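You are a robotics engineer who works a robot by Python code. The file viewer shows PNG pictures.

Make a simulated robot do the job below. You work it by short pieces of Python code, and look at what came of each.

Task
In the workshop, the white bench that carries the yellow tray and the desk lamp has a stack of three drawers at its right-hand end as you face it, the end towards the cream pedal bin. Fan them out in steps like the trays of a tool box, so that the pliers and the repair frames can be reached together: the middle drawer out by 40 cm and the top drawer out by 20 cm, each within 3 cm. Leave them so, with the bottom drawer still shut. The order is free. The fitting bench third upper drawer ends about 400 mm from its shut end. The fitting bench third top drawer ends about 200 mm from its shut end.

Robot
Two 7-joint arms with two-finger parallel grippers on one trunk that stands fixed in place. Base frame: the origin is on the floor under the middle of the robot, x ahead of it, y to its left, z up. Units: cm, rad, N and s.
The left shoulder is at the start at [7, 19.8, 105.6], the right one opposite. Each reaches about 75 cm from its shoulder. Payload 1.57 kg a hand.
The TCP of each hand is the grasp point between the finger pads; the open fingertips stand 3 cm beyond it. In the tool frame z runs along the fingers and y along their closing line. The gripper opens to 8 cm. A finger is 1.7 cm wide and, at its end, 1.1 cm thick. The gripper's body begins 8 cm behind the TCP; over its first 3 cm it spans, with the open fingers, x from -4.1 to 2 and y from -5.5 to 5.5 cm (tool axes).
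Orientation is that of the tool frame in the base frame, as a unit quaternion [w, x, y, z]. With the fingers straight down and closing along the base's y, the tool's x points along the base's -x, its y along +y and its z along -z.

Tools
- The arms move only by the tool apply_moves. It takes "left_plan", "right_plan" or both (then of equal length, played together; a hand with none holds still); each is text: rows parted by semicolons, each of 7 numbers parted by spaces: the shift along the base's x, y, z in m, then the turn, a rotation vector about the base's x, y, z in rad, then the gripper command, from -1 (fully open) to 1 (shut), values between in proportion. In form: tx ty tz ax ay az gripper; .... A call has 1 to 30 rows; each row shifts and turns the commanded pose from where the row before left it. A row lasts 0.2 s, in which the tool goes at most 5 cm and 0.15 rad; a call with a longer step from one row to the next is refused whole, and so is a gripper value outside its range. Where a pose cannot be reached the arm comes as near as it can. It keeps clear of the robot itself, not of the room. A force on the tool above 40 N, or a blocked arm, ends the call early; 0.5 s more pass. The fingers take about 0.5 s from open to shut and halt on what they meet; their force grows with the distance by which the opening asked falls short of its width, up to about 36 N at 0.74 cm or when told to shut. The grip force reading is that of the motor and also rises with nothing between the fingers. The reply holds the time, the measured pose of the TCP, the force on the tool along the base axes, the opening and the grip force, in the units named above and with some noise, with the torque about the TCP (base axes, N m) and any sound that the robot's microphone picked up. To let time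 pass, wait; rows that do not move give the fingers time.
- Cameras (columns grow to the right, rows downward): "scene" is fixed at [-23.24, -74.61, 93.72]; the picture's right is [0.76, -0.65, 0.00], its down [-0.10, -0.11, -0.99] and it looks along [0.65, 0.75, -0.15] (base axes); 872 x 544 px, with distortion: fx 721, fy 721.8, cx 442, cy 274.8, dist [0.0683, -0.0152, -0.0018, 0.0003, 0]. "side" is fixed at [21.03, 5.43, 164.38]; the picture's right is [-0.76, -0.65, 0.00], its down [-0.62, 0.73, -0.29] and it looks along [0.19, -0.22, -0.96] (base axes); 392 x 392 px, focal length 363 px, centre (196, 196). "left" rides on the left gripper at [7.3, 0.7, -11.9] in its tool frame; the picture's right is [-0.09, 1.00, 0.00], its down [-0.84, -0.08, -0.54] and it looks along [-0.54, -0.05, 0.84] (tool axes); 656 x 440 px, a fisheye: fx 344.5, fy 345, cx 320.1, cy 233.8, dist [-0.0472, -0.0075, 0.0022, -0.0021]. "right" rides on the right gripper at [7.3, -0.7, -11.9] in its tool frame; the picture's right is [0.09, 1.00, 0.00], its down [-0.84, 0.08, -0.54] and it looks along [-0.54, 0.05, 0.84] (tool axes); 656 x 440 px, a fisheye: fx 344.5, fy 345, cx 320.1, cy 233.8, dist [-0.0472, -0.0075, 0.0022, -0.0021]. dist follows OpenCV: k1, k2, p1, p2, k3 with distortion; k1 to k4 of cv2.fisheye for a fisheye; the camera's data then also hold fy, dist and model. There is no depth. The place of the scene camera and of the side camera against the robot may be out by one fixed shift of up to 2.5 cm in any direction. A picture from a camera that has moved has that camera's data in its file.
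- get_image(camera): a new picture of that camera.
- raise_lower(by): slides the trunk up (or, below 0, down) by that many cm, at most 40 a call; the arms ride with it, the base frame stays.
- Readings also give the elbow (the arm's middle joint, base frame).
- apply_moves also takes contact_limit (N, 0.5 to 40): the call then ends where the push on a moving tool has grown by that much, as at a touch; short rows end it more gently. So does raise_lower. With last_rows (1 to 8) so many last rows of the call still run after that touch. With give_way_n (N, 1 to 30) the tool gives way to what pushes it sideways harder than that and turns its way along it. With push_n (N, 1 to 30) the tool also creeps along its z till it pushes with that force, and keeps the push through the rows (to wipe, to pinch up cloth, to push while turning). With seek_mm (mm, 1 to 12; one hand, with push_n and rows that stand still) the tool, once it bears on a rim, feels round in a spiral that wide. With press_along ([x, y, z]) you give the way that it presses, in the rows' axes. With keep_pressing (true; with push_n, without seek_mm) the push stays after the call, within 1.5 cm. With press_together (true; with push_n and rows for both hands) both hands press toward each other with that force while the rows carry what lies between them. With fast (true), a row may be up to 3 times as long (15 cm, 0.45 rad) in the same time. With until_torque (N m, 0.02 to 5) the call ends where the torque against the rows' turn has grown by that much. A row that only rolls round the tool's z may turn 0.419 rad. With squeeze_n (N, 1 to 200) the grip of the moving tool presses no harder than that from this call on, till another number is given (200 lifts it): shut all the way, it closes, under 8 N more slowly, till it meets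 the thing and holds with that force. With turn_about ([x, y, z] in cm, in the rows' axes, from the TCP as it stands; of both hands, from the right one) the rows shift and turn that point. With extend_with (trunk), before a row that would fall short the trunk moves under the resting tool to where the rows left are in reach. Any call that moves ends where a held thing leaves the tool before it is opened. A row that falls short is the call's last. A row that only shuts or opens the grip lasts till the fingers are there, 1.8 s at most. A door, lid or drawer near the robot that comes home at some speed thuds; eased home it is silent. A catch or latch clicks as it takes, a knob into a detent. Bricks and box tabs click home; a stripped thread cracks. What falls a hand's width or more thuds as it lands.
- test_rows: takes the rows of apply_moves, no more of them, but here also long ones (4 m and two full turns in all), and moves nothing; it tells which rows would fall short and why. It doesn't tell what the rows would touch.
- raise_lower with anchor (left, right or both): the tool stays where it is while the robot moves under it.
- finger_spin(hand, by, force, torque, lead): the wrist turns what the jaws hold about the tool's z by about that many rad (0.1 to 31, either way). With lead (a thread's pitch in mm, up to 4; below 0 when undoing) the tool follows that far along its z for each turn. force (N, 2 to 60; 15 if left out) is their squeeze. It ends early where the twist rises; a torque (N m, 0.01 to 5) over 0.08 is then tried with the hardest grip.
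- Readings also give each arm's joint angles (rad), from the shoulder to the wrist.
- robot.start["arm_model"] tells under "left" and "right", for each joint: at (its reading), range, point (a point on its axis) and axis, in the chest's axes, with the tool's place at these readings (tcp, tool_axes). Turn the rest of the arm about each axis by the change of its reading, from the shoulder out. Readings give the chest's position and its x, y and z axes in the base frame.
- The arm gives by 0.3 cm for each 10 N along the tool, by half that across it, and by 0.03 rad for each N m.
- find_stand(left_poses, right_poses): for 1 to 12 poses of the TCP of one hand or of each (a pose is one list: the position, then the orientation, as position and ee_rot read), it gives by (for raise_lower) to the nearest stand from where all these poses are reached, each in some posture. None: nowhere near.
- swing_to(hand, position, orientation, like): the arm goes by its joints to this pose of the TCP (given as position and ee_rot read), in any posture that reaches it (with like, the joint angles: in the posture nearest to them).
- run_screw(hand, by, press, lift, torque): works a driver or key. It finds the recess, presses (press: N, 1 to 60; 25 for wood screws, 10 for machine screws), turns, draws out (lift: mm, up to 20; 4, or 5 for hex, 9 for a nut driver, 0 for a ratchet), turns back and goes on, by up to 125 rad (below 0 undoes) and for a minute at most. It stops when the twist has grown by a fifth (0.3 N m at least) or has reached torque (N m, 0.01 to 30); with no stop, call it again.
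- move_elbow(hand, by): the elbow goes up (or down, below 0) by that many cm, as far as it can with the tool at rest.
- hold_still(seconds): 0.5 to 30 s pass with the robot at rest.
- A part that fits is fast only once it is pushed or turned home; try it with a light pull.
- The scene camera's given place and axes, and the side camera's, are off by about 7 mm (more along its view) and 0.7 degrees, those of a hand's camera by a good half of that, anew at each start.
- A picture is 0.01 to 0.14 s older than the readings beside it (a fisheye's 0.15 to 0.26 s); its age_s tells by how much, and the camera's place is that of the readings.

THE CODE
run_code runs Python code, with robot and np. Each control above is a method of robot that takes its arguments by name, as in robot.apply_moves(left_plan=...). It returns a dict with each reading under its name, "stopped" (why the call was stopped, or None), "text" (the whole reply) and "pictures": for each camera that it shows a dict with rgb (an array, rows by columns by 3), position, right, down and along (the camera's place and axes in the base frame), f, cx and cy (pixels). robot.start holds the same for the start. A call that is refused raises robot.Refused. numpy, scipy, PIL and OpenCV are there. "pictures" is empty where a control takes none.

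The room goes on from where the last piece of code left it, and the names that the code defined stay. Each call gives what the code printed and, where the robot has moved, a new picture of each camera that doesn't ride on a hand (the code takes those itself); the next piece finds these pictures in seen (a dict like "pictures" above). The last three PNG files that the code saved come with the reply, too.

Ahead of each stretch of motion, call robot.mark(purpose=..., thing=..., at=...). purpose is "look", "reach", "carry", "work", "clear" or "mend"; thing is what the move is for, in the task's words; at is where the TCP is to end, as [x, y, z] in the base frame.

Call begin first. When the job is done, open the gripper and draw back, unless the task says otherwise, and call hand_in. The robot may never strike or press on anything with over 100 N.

Request:
begin()

```text
The code runs in /workdir/runs/start0.
t: 0.0
left_position: [51.57, 6.93, 102.9]
left_ee_rot: [-0.002, -0.001, 1.0, 0.0]
left_ft_force: [0.0, 0.0, -0.1]
left_ft_torque: [0.0, 0.01, -0.02]
left_width: 8.0
left_grasp_force: 0.1
left_joint angles: [1.784, 0.307, -1.229, 1.295, 1.667, -2.012, 1.045]
left_elbow: [30.95, 24.9, 111.91]
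right_position: [43.12, -32.57, 98.56]
right_ee_rot: [-0.001, 0.0, 1.0, 0.0]
right_ft_force: [0.1, -1.4, 0.1]
right_ft_torque: [-0.01, -0.02, -0.03]
right_width: 7.98
right_grasp_force: 0.2
right_joint angles: [1.649, 1.187, -1.201, 1.45, -1.597, 2.011, -2.878]
right_elbow: [18.38, -42.16, 107.35]
trunk travel left (down, up): [-63.0, 31.0]
chest position: [0.36, -0.08, 105.6]
chest axes: [[1.0, 0.0002, -0.0029], [-0.0002, 1.0, 0.001], [0.0029, -0.001, 1.0]]
at 0 s; pictures: scene, side
```

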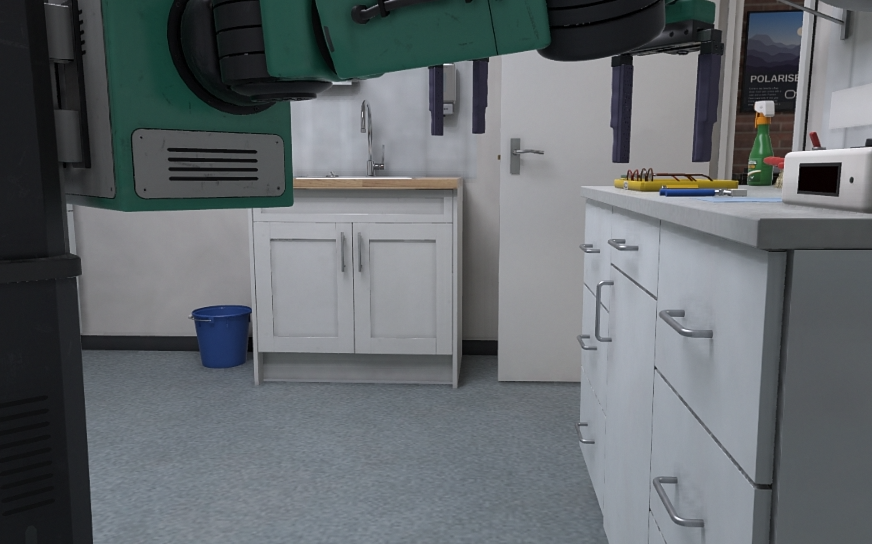

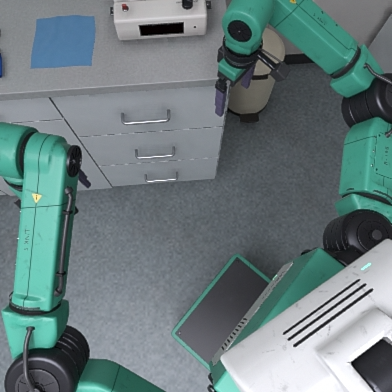

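```python
from PIL import Image
import cv2
S=robot.start
print(S.keys())
print(S['arm_model'])
for k,v in S['pictures'].items():
    print(k,{a:b for a,b in v.items() if a!='rgb'})
pl=robot.get_image(camera='left')['pictures']['left']; pr=robot.get_image(camera='right')['pictures']['right']
for v in (pl,pr): print({a:b for a,b in v.items() if a!='rgb'})
Image.fromarray(S['pictures']['side']['rgb']).resize((1176,1176),Image.LANCZOS).save('side.png')
Image.fromarray(pl['rgb']).save('l.png');Image.fromarray(pr['rgb']).save('r.png')
```

```text
dict_keys(['stopped', 'text', 't', 'left_position', 'left_ee_rot', 'left_ft_force', 'left_ft_torque', 'left_width', 'left_grasp_force', 'left_joint angles', 'left_elbow', 'right_position', 'right_ee_rot', 'right_ft_force', 'right_ft_torque', 'right_width', 'right_grasp_force', 'right_joint angles', 'right_elbow', 'trunk travel left (down, up)', 'chest position', 'chest axes', 'pictures', 'arm_model'])
{'left': {'at': [1.78338, 0.30735, -1.22924, 1.29434, 1.66661, -2.01184, 1.04563], 'range': [[-1.15192, 2.96706], [-0.40143, 2.56563], [-2.56563, 2.56563], [0.03491, 2.51327], [-2.86234, 2.86234], [-2.00713, 2.00713], [-3.00197, 3.00197]], 'point': [[6.69, 13.46, 0.04], [6.69, 19.94, 0.03], [13.67, 22.21, 1.55], [30.53, 25.01, 6.19], [37.0, 19.38, 10.37], [50.75, 7.12, 18.72], [50.77, 7.11, 13.22]], 'axis': [[0.0, -1.0, 0.001], [-0.2138, 0.001, 0.9769], [-0.9311, -0.3027, -0.2034], [0.3004, -0.3202, -0.8985], [-0.4532, 0.7809, -0.4298], [-0.8642, -0.5032, -0.0031], [-0.0044, 0.0013, 1.0]], 'slides': [False, False, False, False, False, False, False], 'tcp': [50.84, 7.09, -2.28], 'tool_axes': [[-1.0, -0.0021, -0.0044], [-0.0021, 1.0, -0.0013], [0.0044, -0.0013, -1.0]]}, 'right': {'at': [1.64846, 1.18682, -1.20096, 1.45054, -1.59645, 2.01114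, -2.87857], 'range': [[-1.15192, 2.96706], [-0.40143, 2.56563], [-2.56563, 2.56563], [0.03491, 2.51327], [-2.86234, 2.86234], [-2.00713, 2.00713], [-3.00197, 3.00197]], 'point': [[6.69, -13.25, 0.06], [6.69, -19.73, 0.07], [9.49, -26.68, 0.3], [18.33, -41.92, 2.04], [27.04, -42.44, 5.91], [42.44, -32.32, 14.24], [42.47, -32.33, 8.74]], 'axis': [[0.0, -1.0, 0.001], [0.0806, -0.001, -0.9967], [0.3734, -0.9271, 0.0311], [-0.4091, -0.1345, 0.9025], [0.8713, 0.2361, 0.4302], [-0.2603, 0.9655, -0.0026], [0.0048, -0.0014, -1.0]], 'slides': [False, False, False, False, False, False, False], 'tcp': [42.54, -32.35, -6.76], 'tool_axes': [[-1.0, -0.0003, -0.0048], [-0.0003, 1.0, -0.0014], [0.0048, -0.0014, -1.0]]}}
scene {'position': array([-23.24, -74.61,  93.72]), 'right': array([ 0.7567, -0.6537,  0.    ]), 'down': array([-0.0967, -0.112 , -0.989 ]), 'along': array([ 0.6465,  0.7484, -0.148 ]), 'f': 721.0, 'cx': 442.0, 'cy': 274.8, 'fy': 721.8, 'dist': array([ 0.0683, -0.0152, -0.0018,  0.0003,  0.    ]), 'model': 'radial', 'age_s': 0.053}
right {'position': array([ 35.85, -33.14, 110.43]), 'right': array([-9.250e-02,  9.957e-01,  5.000e-04]), 'down': array([0.8374, 0.0775, 0.541 ]), 'along': array([ 0.5386,  0.0505, -0.8411]), 'f': 344.5, 'cx': 320.1, 'cy': 233.8, 'fy': 345.0, 'dist': array([-0.0472, -0.0075,  0.0022, -0.0021]), 'model': 'fisheye', 'age_s': 0.173}
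left {'position': array([ 44.18,   7.71, 114.98]), 'right': array([0.0893, 0.996 , 0.0028]), 'down': array([ 0.8378, -0.0766,  0.5407]), 'along': array([ 0.5388, -0.0459, -0.8412]), 'f': 344.5, 'cx': 320.1, 'cy': 233.8, 'fy': 345.0, 'dist': array([-0.0472, -0.0075,  0.0022, -0.0021]), 'model': 'fisheye', 'age_s': 0.196}
side {'position': array([ 21.03,   5.43, 164.38]), 'right': array([-0.7614, -0.6483,  0.    ]), 'down': array([-0.6209,  0.7293, -0.2873]), 'along': array([ 0.1862, -0.2187, -0.9578]), 'f': 362.8, 'cx': 196.0, 'cy': 196.0, 'age_s': 0.027}
{'position': array([ 44.18,   7.71, 114.98]), 'right': array([0.0893, 0.996 , 0.0028]), 'down': array([ 0.8378, -0.0766,  0.5407]), 'along': array([ 0.5388, -0.0459, -0.8412]), 'f': 344.5, 'cx': 320.1, 'cy': 233.8, 'fy': 345.0, 'dist': array([-0.0472, -0.0075,  0.0022, -0.0021]), 'model': 'fisheye', 'age_s': 0.196}
{'position': array([ 35.85, -33.14, 110.43]), 'right': array([-9.250e-02,  9.957e-01,  5.000e-04]), 'down': array([0.8374, 0.0775, 0.541 ]), 'along': array([ 0.5386,  0.0505, -0.8411]), 'f': 344.5, 'cx': 320.1, 'cy': 233.8, 'fy': 345.0, 'dist': array([-0.0472, -0.0075,  0.0022, -0.0021]), 'model': 'fisheye', 'age_s': 0.173}
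at 0 s; pictures: side.png, l.png, r.png
```

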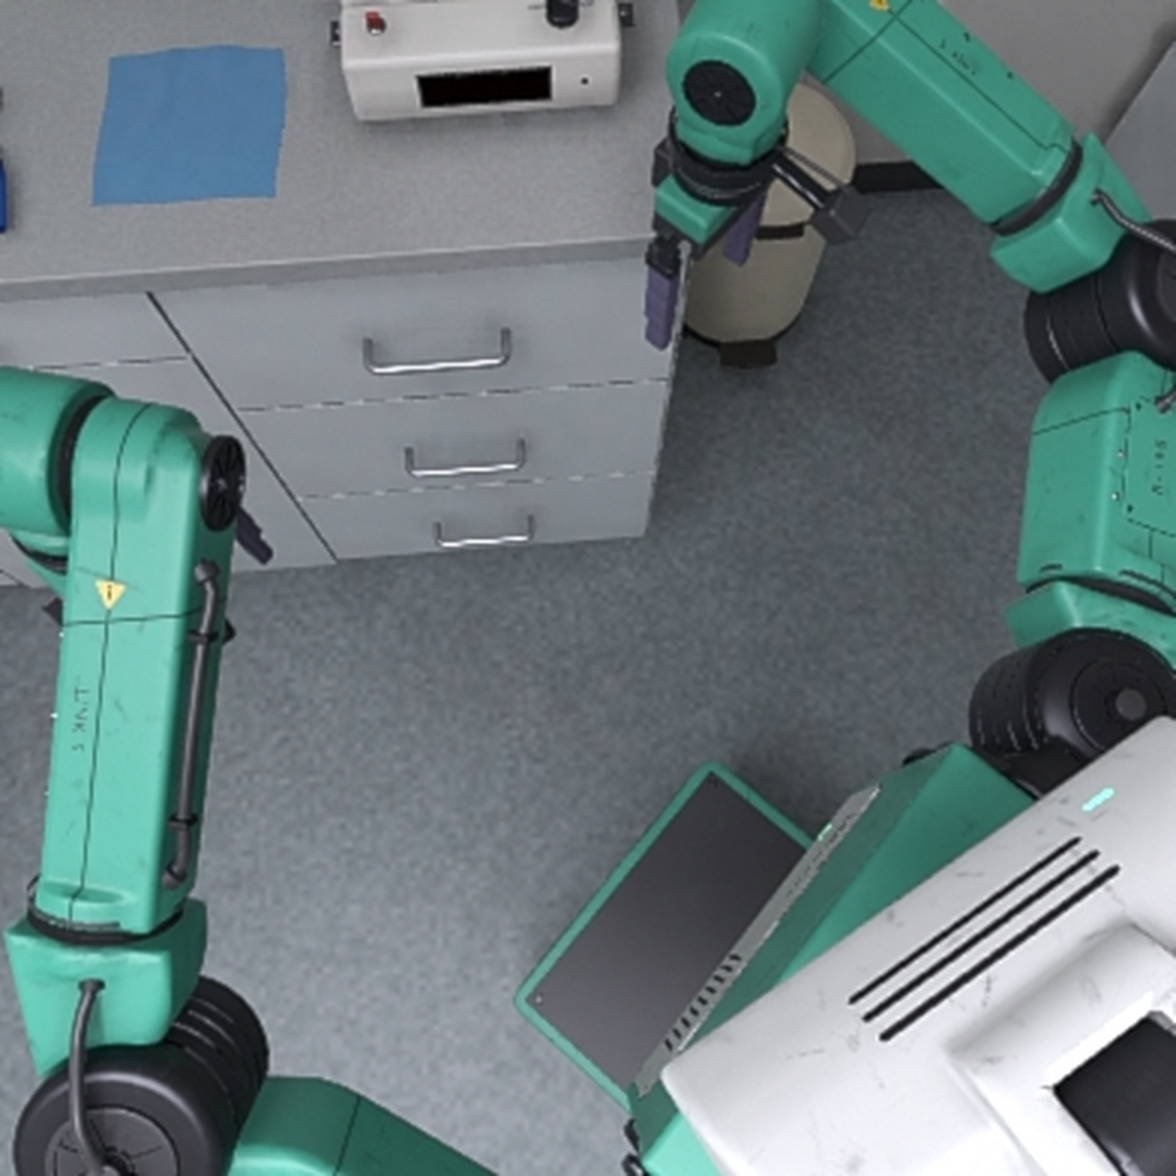

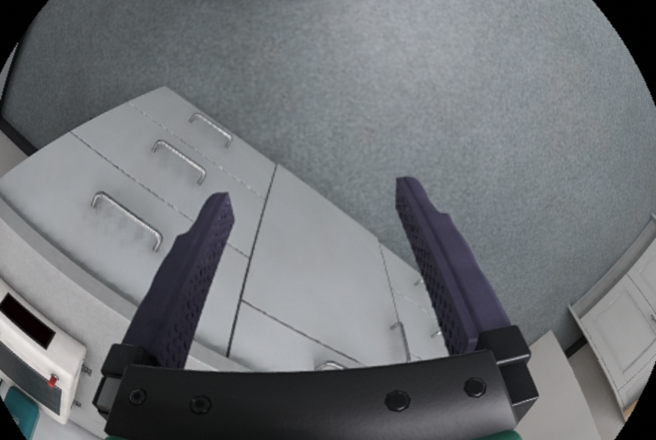

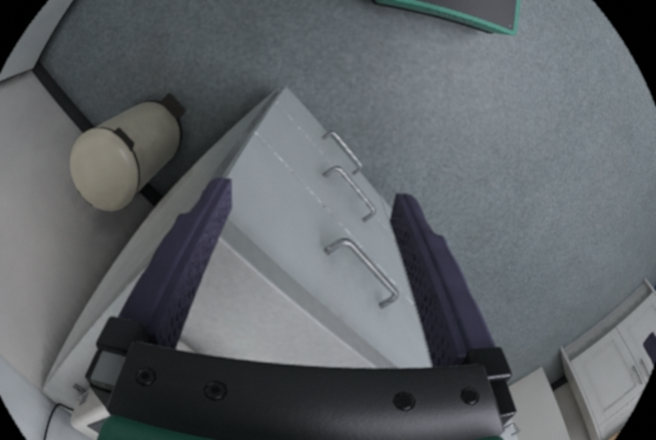

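```python
from scipy.spatial.transform import Rotation as R
from PIL import ImageDraw
P0={'scene':S['pictures']['scene'],'side':S['pictures']['side'],'left':pl,'right':pr}
def Kof(p): return np.array([[p['f'],0,p['cx']],[0,p.get('fy',p['f']),p['cy']],[0,0,1.]])
def ray(p,u,v):
    pt=np.array([[[u,v]]],float); m=p.get('model')
    if m=='fisheye': x,y=cv2.fisheye.undistortPoints(pt,Kof(p),np.array(p['dist'],float))[0,0]
    elif m=='radial': x,y=cv2.undistortPoints(pt,Kof(p),np.array(p['dist'],float))[0,0]
    else: x,y=(u-p['cx'])/p['f'],(v-p['cy'])/p['f']
    d=x*np.array(p['right'])+y*np.array(p['down'])+np.array(p['along'])
    return np.array(p['position'],float),d/np.linalg.norm(d)
def proj(p,X):
    X=np.atleast_2d(np.array(X,float)); M=np.array([p['right'],p['down'],p['along']]); c=(X-p['position'])@M.T
    m=p.get('model')
    if m=='fisheye':
        r=np.hypot(c[:,0],c[:,1]); th=np.arctan2(r,c[:,2]); k=p['dist']
        td=th*(1+k[0]*th**2+k[1]*th**4+k[2]*th**6+k[3]*th**8)
        o=np.stack([p['f']*td*c[:,0]/r+p['cx'],p['fy']*td*c[:,1]/r+p['cy']],1)
    else:
        o=cv2.projectPoints(c.reshape(-1,1,3),np.zeros(3),np.zeros(3),Kof(p),np.array(p['dist'],float) if m else np.zeros(5))[0][:,0]
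    return o
def tri(obs):
    A=np.zeros((3,3));b=np.zeros(3)
    for p,u,v in obs:
        o,d=ray(p,u,v); M=np.eye(3)-np.outer(d,d);A+=M;b+=M@o
    X=np.linalg.solve(A,b)
    return X,[np.round(proj(p,X)[0]-[u,v],1) for p,u,v in obs]
def crop(p,x0,y0,x1,y1,s,name,step=20,pts=None):
    im=Image.fromarray(p['rgb']).crop((x0,y0,x1,y1)).resize(((x1-x0)*s,(y1-y0)*s),Image.BICUBIC)
    d=ImageDraw.Draw(im)
    for x in range((x0//step+1)*step,x1,step):
        d.line([((x-x0+.5)*s,0),((x-x0+.5)*s,8)],fill='red');d.text(((x-x0+.5)*s+2,8),str(x),fill='red')
    for y in range((y0//step+1)*step,y1,step):
        d.line([(0,(y-y0+.5)*s),(8,(y-y0+.5)*s)],fill='red');d.text((10,(y-y0+.5)*s-4),str(y),fill='red')
    for x in range((x0//step+1)*step,x1,step):
        for y in range((y0//step+1)*step,y1,step):
            cx,cy=(x-x0+.5)*s,(y-y0+.5)*s; d.ellipse([cx-1,cy-1,cx+1,cy+1],fill='red')
    if pts is not None:
        for u,v in pts:
            cx,cy=(u-x0+.5)*s,(v-y0+.5)*s; d.ellipse([cx-3,cy-3,cx+3,cy+3],outline='lime')
    im.save(name)
crop(P0['scene'],620,220,820,544,4,'a.png')
crop(P0['left'],60,70,300,290,5,'b.png')
crop(P0['right'],220,70,440,330,5,'c.png')
```

```text
at 0 s; pictures: a.png, b.png, c.png
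```

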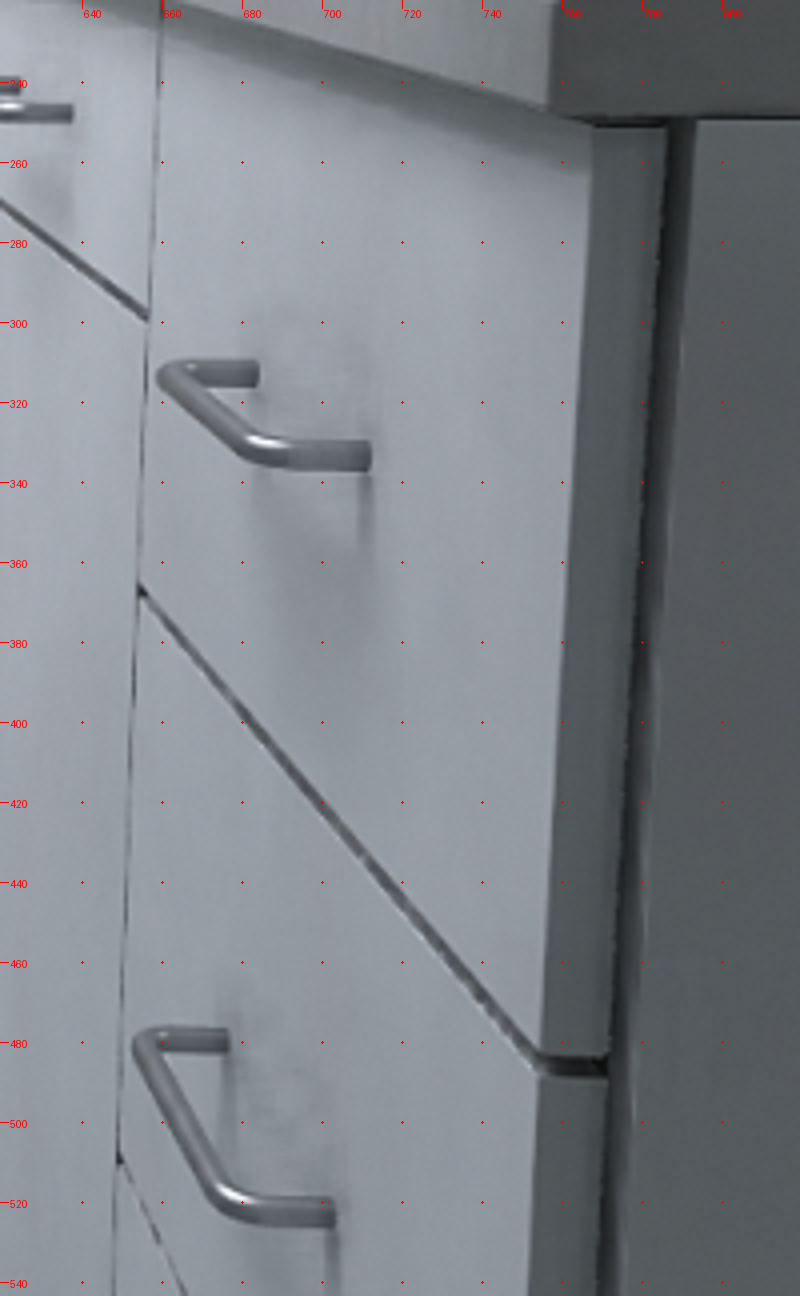

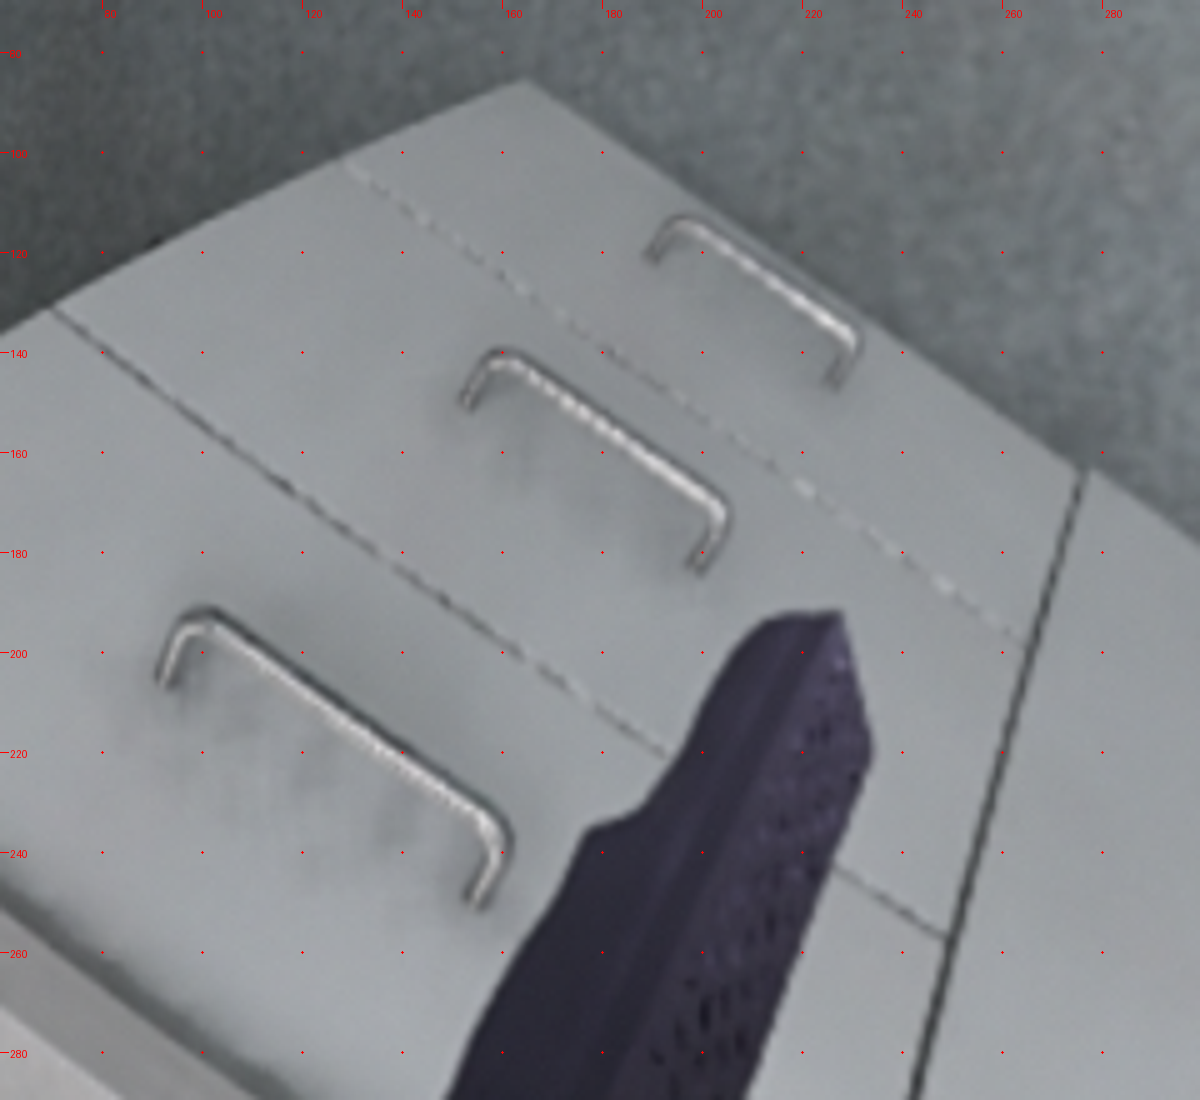

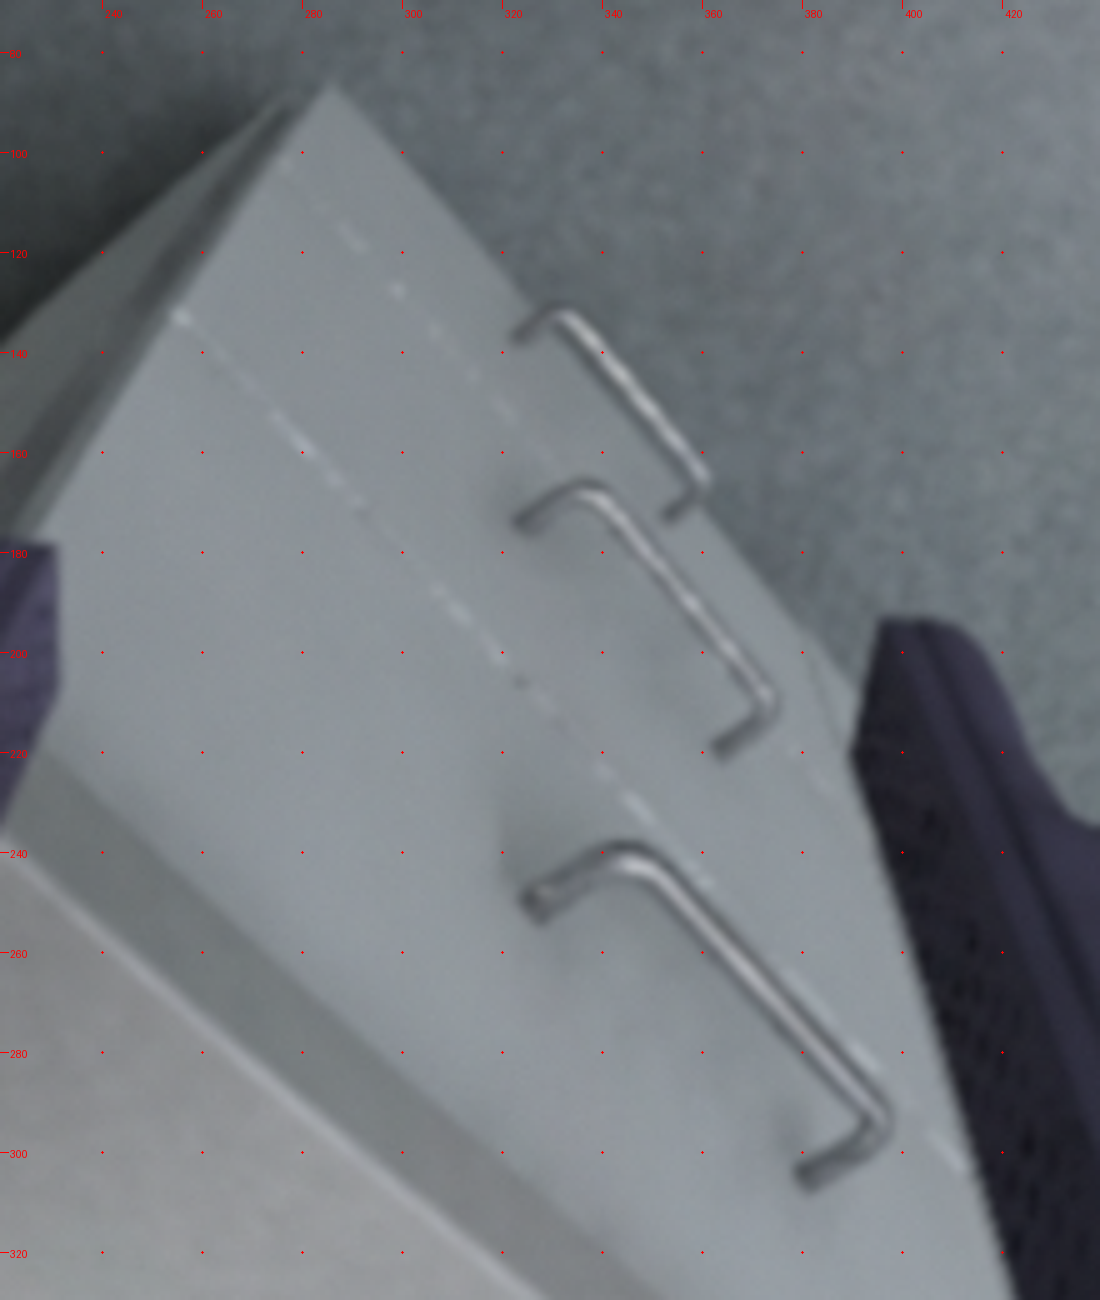

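```python
def cS(x,y): return (620+x/4-.5,220+y/4-.5)
def cL(x,y): return (60+x/5-.5,70+y/5-.5)
def cR(x,y): return (220+x/5-.5,70+y/5-.5)
def cD(x,y): return (x/3-.5,y/3-.5)
F={ # R = bin side foot, L= other
'tR':dict(scene=cS(370,456),left=cL(166,686),right=cR(530,908),side=cD(506,329)),
'tL':dict(scene=cS(258,373),left=cL(476,906),right=cR(802,1180),side=cD(367,340)),
'mR':dict(scene=cS(334,1213),left=cL(466,407),right=cR(519,524),side=cD(521,440)),
'mL':dict(scene=cS(228,1040),left=cL(695,572),right=cR(718,752),side=cD(409,449)),
'bR':dict(left=cL(651,261),right=cR(515,338),side=cD(531,516)),
'bL':dict(left=cL(833,386),right=cR(666,517),side=cD(437,523)),
'g1R':dict(scene=cS(540,1066),left=cL(48,306),right=cR(176,314),side=cD(667,379)),
'g1L':dict(scene=cS(141,591),left=cL(952,940),side=cD(238,410)),
'g2R':dict(left=cL(338,157),right=cR(280,165),side=cD(654,471)),
'g2L':dict(scene=cS(119,1160),left=cL(1030,652),side=cD(297,498)),
'g3R':dict(left=cL(523,78),right=cR(332,85),side=cD(645,535)),
'g3L':dict(left=cL(1085,467),side=cD(337,562)),
}
for k,o in F.items():
    X,e=tri([(P0[c],*uv) for c,uv in o.items()]); print(k,X.round(2),e)
    if 'left' in o and 'right' in o:
        X,e=tri([(P0[c],*o[c]) for c in ('left','right')]); print('   hands',X.round(2),e)
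```

```text
tR [ 61.4  -29.8   73.69] [array([ 7.4, -6.1]), array([ 3.7, -4.2]), array([ 1.8, -3.7]), array([-0.2, -1. ])]
   hands [ 61.51 -30.08  74.58] [array([ 0.1, -0.8]), array([-0.3,  0.9])]
tL [ 70.61 -20.54  73.67] [array([ 7. , -5.3]), array([ 3.5, -4.5]), array([ 2.3, -3.6]), array([-0.4, -1.2])]
   hands [ 70.83 -20.97  74.39] [array([ 0.1, -0.6]), array([-0.2,  0.7])]
mR [ 61.4  -29.91  48.35] [array([ 7.6, -3.7]), array([ 3.1, -2.4]), array([ 1., -2.]), array([ 0.4, -0.4])]
   hands [ 61.42 -30.14  49.53] [array([ 0. , -0.3]), array([-0.1,  0.3])]
mL [ 70.69 -20.62  48.37] [array([ 7.5, -3.8]), array([ 3.2, -3.1]), array([ 1. , -2.5]), array([-0.1, -0.7])]
   hands [ 70.72 -21.    49.6 ] [array([ 0.1, -0.4]), array([-0.1,  0.4])]
bR [ 61.39 -29.93  24.4 ] [array([ 1.3, -1. ]), array([0.7, 0.1]), array([ 0.5, -1.3])]
   hands [ 61.38 -30.15  24.87] [array([ 0.1, -0.5]), array([-0.2,  0.5])]
bL [ 70.76 -20.81  23.87] [array([ 1.1, -0.7]), array([ 0.5, -0.4]), array([ 0.3, -1.2])]
   hands [ 70.74 -21.01  24.33] [array([ 0. , -0.2]), array([-0. ,  0.2])]
g1R [ 49.88 -41.42  61.05] [array([ 7.9, -6.4]), array([ 4.1, -1.9]), array([ 1. , -3.7]), array([ 0.8, -0.7])]
   hands [ 49.85 -41.24  62.74] [array([-0.1,  0.5]), array([ 0.2, -0.7])]
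g1L [81.91 -9.03 60.89] [array([ 5.8, -3.4]), array([ 1.7, -5.1]), array([-0.9,  0.4])]
g2R [ 49.91 -41.05  37.66] [array([0.8, 0.2]), array([ 1.2, -1.9]), array([ 0.1, -1.4])]
   hands [ 50.02 -41.17  37.98] [array([-0.1,  1. ]), array([ 0.4, -1.2])]
g2L [82.19 -9.07 35.54] [array([ 6.8, -2.8]), array([ 2.4, -4.1]), array([-0.2,  0.2])]
g3R [ 49.9  -41.16  13.43] [array([ 0.8, -0. ]), array([ 0.7, -1.2]), array([ 0.1, -1.2])]
   hands [ 49.99 -41.24  13.98] [array([-0.1,  0.6]), array([ 0.2, -0.6])]
g3L [78.36 -7.75 21.19] [array([ 0.3, -1. ]), array([-0.3, -0.6])]
at 0 s; pictures: none, as the robot has not moved
```

```python
def onz(p,uv,z):
    o,d=ray(p,*uv); return o+d*(z-o[2])/d[2]
# bar line by intersecting planes from hand cameras
def plane(p,a,b):
    o,d1=ray(p,*a);_,d2=ray(p,*b);nn=np.cross(d1,d2);nn/=np.linalg.norm(nn);return nn,nn@o
ang=np.radians(44.6); u=np.array([np.cos(ang),np.sin(ang),0]); n=np.array([-np.sin(ang),np.cos(ang),0]); C=np.array([66.1,-25.55,0])
for nm,la,lb,ra,rb in [('top',cL(230,631),cL(470,808),cR(670,893),cR(860,1088)),('mid',cL(525,370),cL(700,492),cR(615,512),cR(755,680))]:
    n1,c1=plane(pl,la,lb);n2,c2=plane(pr,ra,rb)
    X=np.linalg.solve(np.array([n1,n2,u]),[c1,c2,u@C]); dd=np.cross(n1,n2);dd/=np.linalg.norm(dd)
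    print(nm,X.round(2),'standoff',((X-C)@n).round(2),dd.round(3))
# base corners
print('base corner R',tri([(P0['side'],*cD(712,763)),(pr,378,4)]))
print('base corner L',tri([(P0['side'],*cD(516,1000)),(pr,514,35)]))
print('skirting',onz(P0['side'],cD(865,195),0),onz(P0['side'],cD(940,192),0),onz(pr,(38,62),0),onz(pr,(160,195),0))
print('other thing',onz(pr,(38,62),0),onz(pr,(58,10),0))
print('bin top',tri([(P0['side'],*cD(782,230)),(pr,125,138)]))
print('worktop corner',tri([(P0['scene'],757,219),(P0['side'],*cD(690,232))]))
for uv in [(293,205),(125,211),(290,100),(66,195)]:
    o,d=ray(P0['scene'],*uv); print(uv,[ (o+d*(y-o[1])/d[1]).round(1) for y in (-13,-10,-7)])
def quat(M):
    q=R.from_matrix(M).as_quat(); return [q[3],q[0],q[1],q[2]]
def ori(tilt,sgn,yaw=0):
    z=R.from_rotvec([0,0,yaw]).apply(-n*np.cos(tilt)+np.array([0,0,-np.sin(tilt)])); x=R.from_rotvec([0,0,yaw]).apply(sgn*u); return np.array([x,np.cross(z,x),z]).T
for sgn in (1,-1):
  for tilt in (0,0.26):
    M=ori(tilt,sgn)
    poses=[list(C+n*d+[0,0,49.5])+quat(M) for d in (4.5,15,25,35,44.5,50)]
    print(sgn,tilt,robot.find_stand(left_poses=poses)['text'])
crop(P0['side'],150,230,392,392,5,'a.png')
```

```text
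top [ 63.84 -23.26  74.39] standoff 3.22 [0.674 0.735 0.07 ]
mid [ 63.82 -23.23  49.64] standoff 3.25 [ 0.719  0.693 -0.04 ]
base corner R (array([ 22.39903046, -19.67784535,  17.93567236]), [array([-3. , -0.9]), array([-1.3, -4.1])])
base corner L (array([21.94653139, 18.82762598, 23.29216455]), [array([-1.2, -0.5]), array([-0.3, -1.6])])
skirting [  63.10813696 -119.18212177    0.        ] [  53.36476072 -128.29545848    0.        ] [ 3.27868740e+01 -1.51398178e+02  1.42108547e-14] [ 94.50177692 -89.97639379   0.        ]
other thing [ 3.27868740e+01 -1.51398178e+02  1.42108547e-14] [  11.86427374 -139.00030124    0.        ]
bin top (array([ 59.5914546 , -80.66394417,  35.21652794]), [array([-0.1, -0.4]), array([ 0.4, -0.6])])
worktop corner (array([ 48.9850695 , -39.83359375,  88.50257879]), [array([ 2.3, -1.4]), array([-0.2,  1.1])])
(293, 205) [array([ 11.2, -13. ,  90.1]), array([ 12.9, -10. ,  89.9]), array([14.6, -7. , 89.7])]
(125, 211) [array([ -3.9, -13. ,  90.1]), array([ -3. , -10. ,  89.9]), array([-2.1, -7. , 89.7])]
(290, 100) [array([ 11.3, -13. ,  99.8]), array([ 13. , -10. , 100.1]), array([ 14.7,  -7. , 100.4])]
(66, 195) [array([ -8.1, -13. ,  91.4]), array([ -7.4, -10. ,  91.3]), array([-6.6, -7. , 91.2])]
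1 0 by: -40.0
1 0.26 by: None
-1 0 by: -40.0
-1 0.26 by: None
at 0 s; pictures: scene, side, a.png
```

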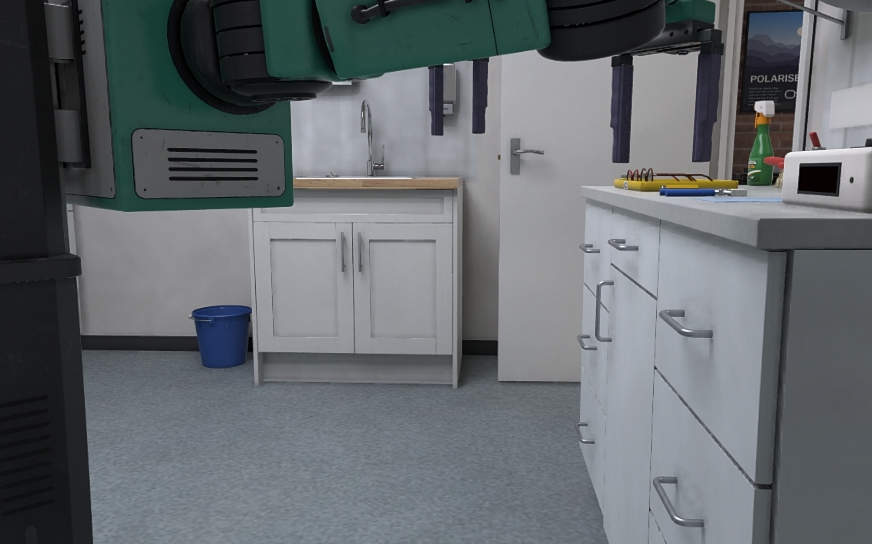

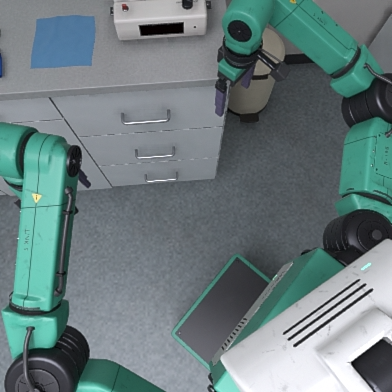

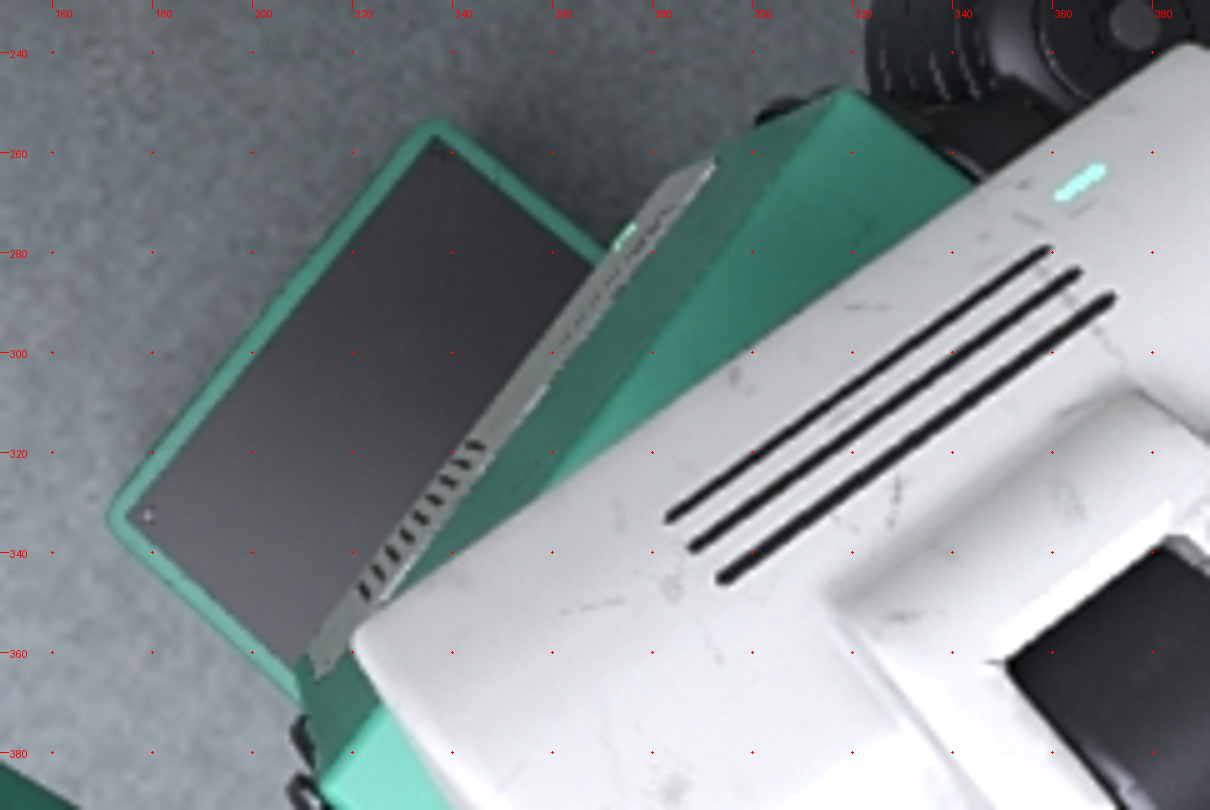

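```python
from scipy.optimize import least_squares
AM=S['arm_model']
def fk(h,q):
    m=AM[h];Rm=np.eye(3);t=np.zeros(3);pts=[]
    for i in range(7):
        p=np.array(m['point'][i]);a=np.array(m['axis'][i]);a=a/np.linalg.norm(a)
        pts.append(Rm@p+t)
        Ri=cv2.Rodrigues(a*(q[i]-m['at'][i]))[0]
        t=Rm@(p-Ri@p)+t;Rm=Rm@Ri
    return Rm@np.array(m['tcp'])+t,Rm@np.array(m['tool_axes']).T,np.array(pts)
def ik(h,pos,M,q0,zs,w=0.02):
    rg=np.array(AM[h]['range']);ch=np.array([0.36,-0.08,zs]);q0=np.clip(q0,rg[:,0]+1e-4,rg[:,1]-1e-4)
    def f(q):
        p,Mm,_=fk(h,q);return np.r_[p+ch-pos,20*R.from_matrix(Mm@M.T).as_rotvec(),w*(q-q0)]
    r=least_squares(f,q0,bounds=(rg[:,0],rg[:,1]),max_nfev=40)
    return r.x,np.linalg.norm(r.fun[:6]),fk(h,r.x)[2]+ch
np.set_printoptions(precision=2,suppress=True,linewidth=170)
def Rq(q): return R.from_quat([q[1],q[2],q[3],q[0]])
from scipy.spatial.transform import Slerp
for sgn in (1,-1):
  for zs in (65.6,):
    M=ori(0,sgn);q=np.array(S['left_joint angles']);p0=np.array(S['left_position'])+[0,0,zs-105.6];p1=C+n*13+[0,0,49.5]
    sl=Slerp([0,1],R.concatenate([Rq(S['left_ee_rot']),R.from_matrix(M)]))
    print('sgn',sgn,zs,(R.from_matrix(M)*Rq(S['left_ee_rot']).inv()).magnitude())
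    for i,t in enumerate(np.linspace(0,1,13)):
        q,e,pts=ik('left',p0+(p1-p0)*t,sl(t).as_matrix(),q,zs)
        if i%3==0:print(' t%.2f'%t,q,'%.2f'%e,pts[3],pts[5])
    for d in (9,4.5,10,15,20,25,30,35,40,44.5,50):
        q,e,pts=ik('left',C+n*d+[0,0,49.5],M,q,zs);print(' d',d,q,'%.2f'%e,pts[3],pts[5])
```

```text
sgn 1 65.6 2.6023785760916445
 t0.00 [ 1.78  0.29 -1.24  1.26  1.66 -2.01  1.03] 0.00 [30.99 24.54 71.71] [51.66  6.93 83.9 ]
 t0.25 [ 1.73  0.33 -1.42  1.7   1.27 -1.73  0.87] 0.00 [31.21 25.3  69.97] [43.55 -0.46 78.27]
 t0.50 [ 1.68  0.34 -1.71  1.92  0.71 -1.42  0.76] 0.00 [31.41 25.64 67.92] [37.65 -3.26 68.96]
 t0.75 [ 1.59  0.32 -2.01  1.8  -0.01 -1.04  0.73] 0.00 [31.59 25.28 64.99] [36.93 -2.68 58.38]
 t1.00 [ 1.5   0.18 -2.14  1.27 -0.97 -0.63  1.18] 0.00 [31.89 22.15 62.51] [42.22 -1.34 49.5 ]
 d 9 [ 1.46  0.03 -2.11  0.99 -1.07 -0.53  1.33] 0.00 [31.8  18.33 61.48] [45.03 -4.19 49.5 ]
 d 4.5 [ 1.37 -0.19 -1.99  0.54 -1.5  -0.37  1.73] 0.00 [30.4  12.57 59.84] [48.19 -7.4  49.5 ]
 d 10 [ 1.38  0.11 -1.97  1.06 -1.13 -0.49  1.21] 0.00 [31.53 20.04 59.91] [44.33 -3.48 49.5 ]
 d 15 [ 1.4   0.3  -2.01  1.37 -1.02 -0.6   1.03] 0.00 [31.13 24.86 60.42] [40.82  0.08 49.5 ]
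 d 20 [ 1.42  0.47 -2.05  1.62 -1.   -0.68  0.94] 0.00 [29.98 29.01 60.9 ] [37.31  3.64 49.5 ]
 d 25 [ 1.43  0.64 -2.09  1.83 -1.04 -0.73  0.89] 0.00 [28.15 32.81 61.29] [33.8  7.2 49.5]
 d 30 [ 1.44  0.81 -2.15  2.01 -1.12 -0.76  0.86] 0.00 [25.6  36.36 61.67] [30.29 10.76 49.5 ]
 d 35 [ 1.45  1.   -2.22  2.16 -1.25 -0.76  0.88] 0.00 [22.12 39.67 62.13] [26.78 14.32 49.5 ]
 d 40 [ 1.47  1.22 -2.3   2.28 -1.45 -0.72  0.95] 0.00 [17.35 42.61 62.76] [23.27 17.88 49.5 ]
 d 44.5 [ 1.49  1.48 -2.35  2.37 -1.72 -0.62  1.12] 0.00 [11.14 44.56 63.33] [20.11 21.09 49.5 ]
 d 50 [ 1.24  1.83 -2.09  2.48 -2.2  -0.55  1.53] 0.00 [ 2.71 44.62 65.62] [16.24 25.   49.5 ]
sgn -1 65.6 1.7159992926085001
 t0.00 [ 1.78  0.29 -1.24  1.26  1.66 -2.01  1.03] 0.00 [30.99 24.54 71.71] [51.66  6.93 83.9 ]
 t0.25 [ 1.58  0.45 -1.15  1.58  1.58 -1.6   1.29] 0.00 [30.65 28.4  67.06] [49.3   8.44 78.9 ]
 t0.50 [ 1.31  0.54 -1.14  1.83  1.27 -1.12  1.55] 0.00 [29.38 30.42 60.98] [46.44  8.15 70.87]
 t0.75 [ 0.93  0.42 -1.13  1.83  0.62 -0.7   1.87] 0.00 [26.89 27.79 52.38] [43.85  5.05 60.65]
 t1.00 [ 0.44 -0.08 -0.83  1.45 -0.03 -0.24  1.87] 0.00 [19.28 15.89 44.03] [42.23 -1.34 49.5 ]
 d 9 [ 0.56 -0.21 -0.81  1.19 -0.03 -0.15  1.87] 0.00 [21.44 12.72 46.29] [45.04 -4.19 49.5 ]
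 d 4.5 [ 0.74 -0.39 -0.74  0.79  0.03 -0.01  1.79] 0.00 [23.71  8.57 50.57] [48.2  -7.39 49.5 ]
 d 10 [ 0.53 -0.17 -0.83  1.25 -0.05 -0.17  1.9 ] 0.00 [21.   13.65 45.66] [44.34 -3.47 49.5 ]
 d 15 [ 0.39 -0.   -0.85  1.55 -0.07 -0.26  1.94] 0.00 [18.41 17.72 43.31] [40.82  0.09 49.5 ]
 d 20 [ 0.27  0.15 -0.85  1.79 -0.09 -0.3   1.96] 0.00 [15.54 21.59 42.04] [37.31  3.65 49.5 ]
 d 25 [ 0.14  0.3  -0.83  2.   -0.1  -0.31  1.98] 0.00 [12.32 25.32 41.67] [33.8   7.21 49.5 ]
 d 30 [-0.01  0.46 -0.78  2.18 -0.15 -0.29  2.02] 0.00 [ 8.79 29.09 42.31] [30.29 10.77 49.5 ]
 d 35 [-0.19  0.63 -0.7   2.3  -0.32 -0.19  2.21] 0.00 [ 5.19 33.06 44.32] [26.78 14.33 49.5 ]
 d 40 [-0.48  0.73 -0.51  2.42 -0.4  -0.06  2.27] 0.00 [ 0.29 35.42 47.09] [23.27 17.89 49.5 ]
 d 44.5 [-0.8   0.72 -0.25  2.47 -0.6   0.13  2.44] 0.00 [-4.74 35.85 50.24] [20.11 21.09 49.5 ]
 d 50 [-1.12  0.5   0.07  2.49 -0.83  0.48  2.62] 0.00 [-11.4   32.03  53.65] [16.25 25.   49.5 ]
at 0 s; pictures: none, as the robot has not moved
```

```python
def prof(N,r=3):
    w=np.minimum(np.minimum(np.arange(1,N+1),np.arange(N,0,-1))/(r+1),1.);return w/w.sum()
def rows(dp,rv,g,N,r=3):
    gs=np.full(N,g) if np.isscalar(g) else g
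    return ';'.join(' '.join('%.5f'%v for v in [*(np.array(dp)*w/100),*(np.array(rv)*w),gg]) for w,gg in zip(prof(N,r),gs))
ang=np.radians(44.8); u=np.array([np.cos(ang),np.sin(ang),0]); n=np.array([-np.sin(ang),np.cos(ang),0])
M=ori(0,1)
pre=C+n*12+[0,0,89.5]
rv=(R.from_matrix(M)*Rq(S['left_ee_rot']).inv()).as_rotvec()
LP=rows(pre-S['left_position'],rv,-1,21)
RP=rows([-12,-12,-2],[0,0,0],-1,21)
print(robot.test_rows(left_plan=LP,right_plan=RP)['text'])
ex=';'+rows(-n*8,[0,0,0],-1,1)+';'+rows(n*40,[0,0,0],1,6,0)+';'+rows(n*4.5,[0,0,0],-1,1)
print(robot.test_rows(left_plan=LP+ex,right_plan=RP+';'+rows([0,0,0],[0,0,0],-1,8))['text'])
```

```text
right hand would fall short: row 11, 12, 13, 14, 15, 16, 17, 18, 19 (row 11: joint 6, 7 at its end (1 is at the shoulder); short by 0.7 cm and 0.0 rad; another posture of the arm reaches the last pose; with extend_with the robot looks for a place from which the rows are in reach)
right hand would fall short: row 11, 12, 13, 14, 15, 16, 17, 18, 19, 20, 21, 22, 23, 24, 25, 26, 27, 28, 29 (row 11: joint 6, 7 at its end (1 is at the shoulder); short by 0.7 cm and 0.0 rad; another posture of the arm reaches the last pose; with extend_with the robot looks for a place from which the rows are in reach)
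at 0 s; pictures: scene, side
```

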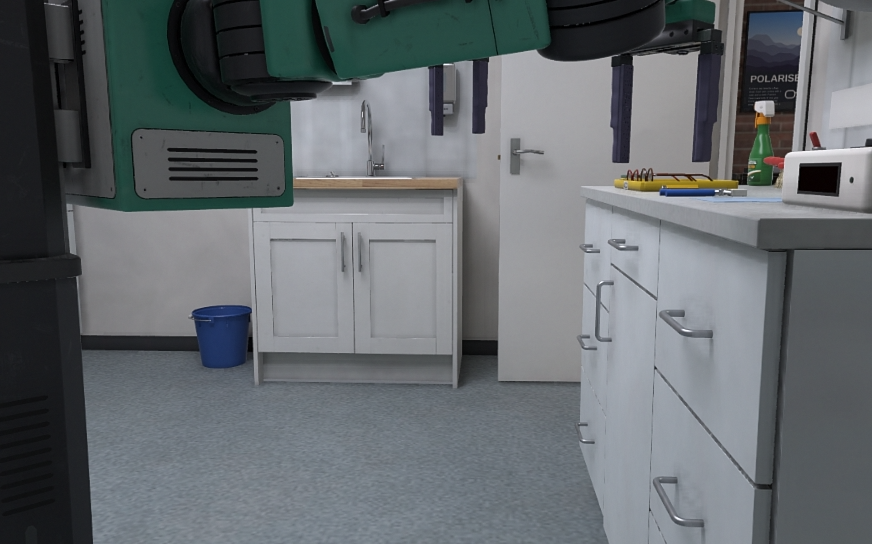

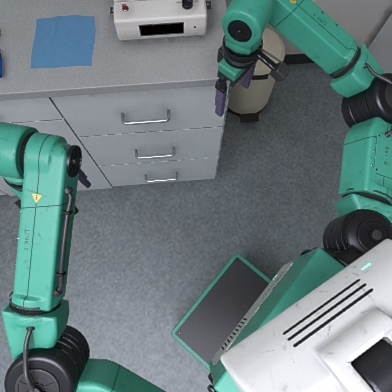

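```python
RP=rows([-9.7,-15,-1.5],[0,0,-0.5],-1,21)
t=robot.test_rows(left_plan=LP,right_plan=RP)['text'];print(t)
if 'fall short' not in t or 'no row' in t.lower():
    robot.mark(purpose='reach',thing='handle of the middle drawer (right hand swings out of the drawers\' path)',at=[float(v) for v in C+n*12+[0,0,49.5]])
    r=robot.apply_moves(left_plan=LP,right_plan=RP);print(r['text'])
    pl1=robot.get_image(camera='left')['pictures']['left'];Image.fromarray(pl1['rgb']).save('l.png')
    pr1=robot.get_image(camera='right')['pictures']['right'];Image.fromarray(pr1['rgb']).save('r.png')
```

```text
every row is in reach
t: 5.4
left_position: [57.38, -16.99, 89.74]
left_ee_rot: [0.654, 0.654, 0.269, 0.268]
left_ft_force: [0.2, 0.0, 0.2]
left_ft_torque: [0.02, 0.03, -0.01]
left_width: 8.0
left_grasp_force: 0.1
left_joint angles: [1.487, 0.178, -2.101, 1.244, -0.983, -0.602, 1.159]
left_elbow: [31.88, 22.01, 102.01]
right_position: [33.34, -47.39, 97.08]
right_ee_rot: [0.0, 0.247, 0.969, 0.0]
right_ft_force: [0.0, 0.3, 0.2]
right_ft_torque: [0.01, 0.02, -0.01]
right_width: 7.98
right_grasp_force: 0.0
right_joint angles: [1.59, 1.677, -1.164, 1.487, -1.613, 1.991, -2.845]
right_elbow: [6.79, -44.84, 106.53]
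left joints allow a turn about the tool's z of: [4.363, -4.363]
right joints allow a turn about the tool's z of: [5.76, -0.175]
trunk travel left (down, up): [-63.0, 31.0]
chest position: [0.23, -0.23, 105.51]
chest axes: [[1.0, 0.0, -0.0022], [0.0, 1.0, 0.0016], [0.0022, -0.0016, 1.0]]
at 5 s; pictures: scene, side, l.png, r.png
```

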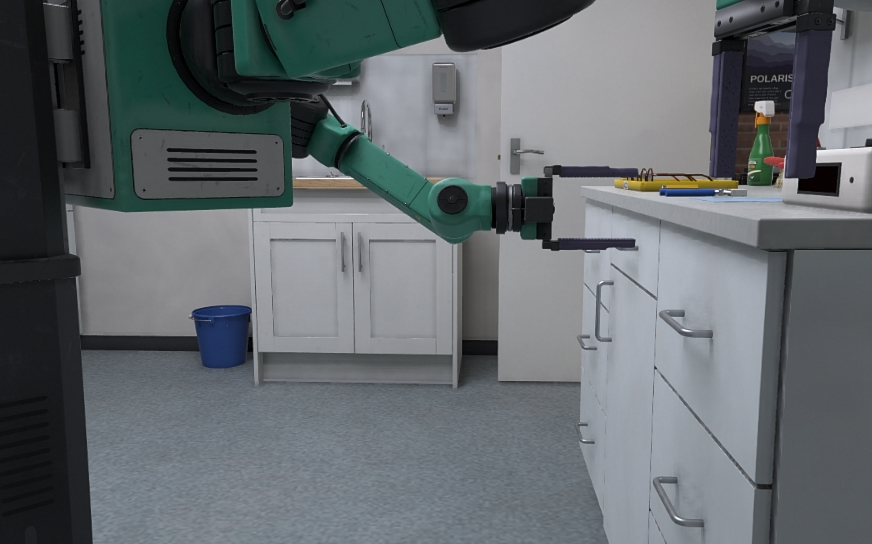

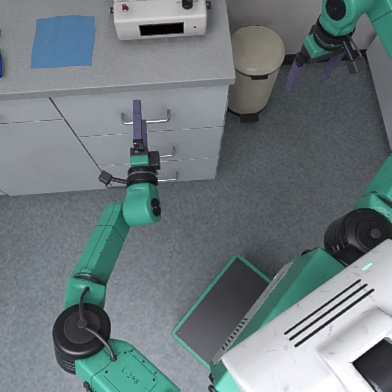

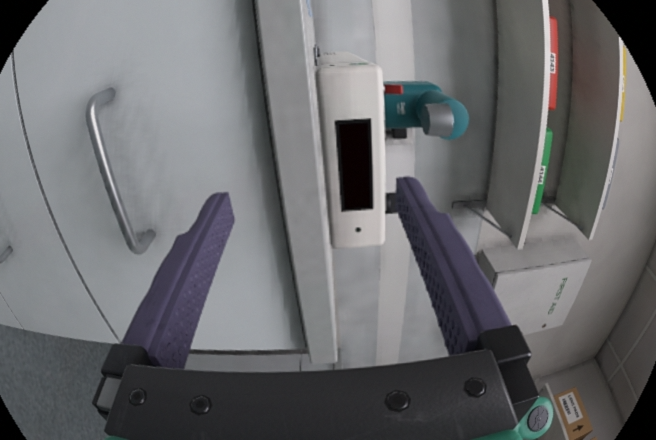

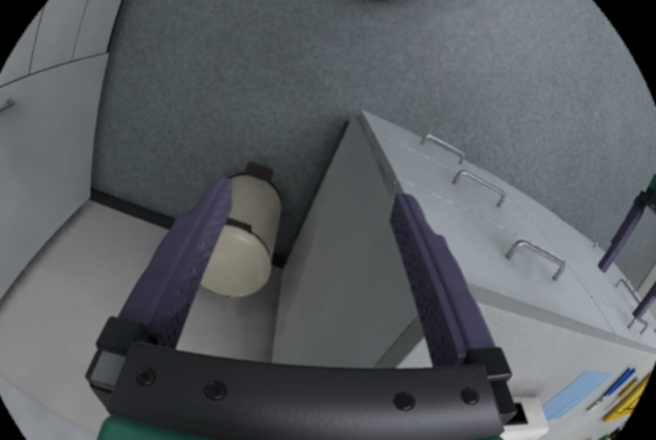

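```python
r=robot.raise_lower(by=-40);print(r['text'])
robot_l=robot.get_image(camera='left');pl2=robot_l['pictures']['left']
pr2=robot.get_image(camera='right')['pictures']['right'];Image.fromarray(pr2['rgb']).save('r.png')
hp=lambda z,d=0:[C+u*s+n*(dd+d)+[0,0,z] for s,dd in [(-6.5,0),(6.5,0),(-5,3.25),(0,3.25),(5,3.25)]]
crop(pl2,220,30,420,270,5,'a.png',pts=proj(pl2,hp(49.55)))
crop(pl1,40,60,240,280,5,'b.png',pts=proj(pl1,hp(74.45)))
```

```text
t: 10.6
left_position: [57.28, -16.97, 49.83]
left_ee_rot: [0.654, 0.654, 0.269, 0.268]
left_ft_force: [-1.0, 0.2, 0.6]
left_ft_torque: [-0.02, -0.01, -0.02]
left_width: 8.0
left_grasp_force: 0.1
left_joint angles: [1.484, 0.18, -2.098, 1.246, -0.983, -0.602, 1.155]
left_elbow: [31.75, 21.99, 62.02]
right_position: [33.2, -47.37, 57.14]
right_ee_rot: [0.0, 0.247, 0.969, 0.0]
right_ft_force: [-0.6, 0.2, 0.0]
right_ft_torque: [0.02, -0.02, 0.0]
right_width: 7.98
right_grasp_force: 0.0
right_joint angles: [1.642, 1.674, -1.211, 1.484, -1.62, 1.995, -2.847]
right_elbow: [7.03, -45.16, 66.7]
trunk travel left (down, up): [-23.0, 71.0]
chest position: [0.25, -0.07, 65.66]
chest axes: [[1.0, 0.0, -0.0024], [0.0, 1.0, 0.0017], [0.0024, -0.0017, 1.0]]
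at 11 s; pictures: scene, side, r.png, a.png, b.png
```

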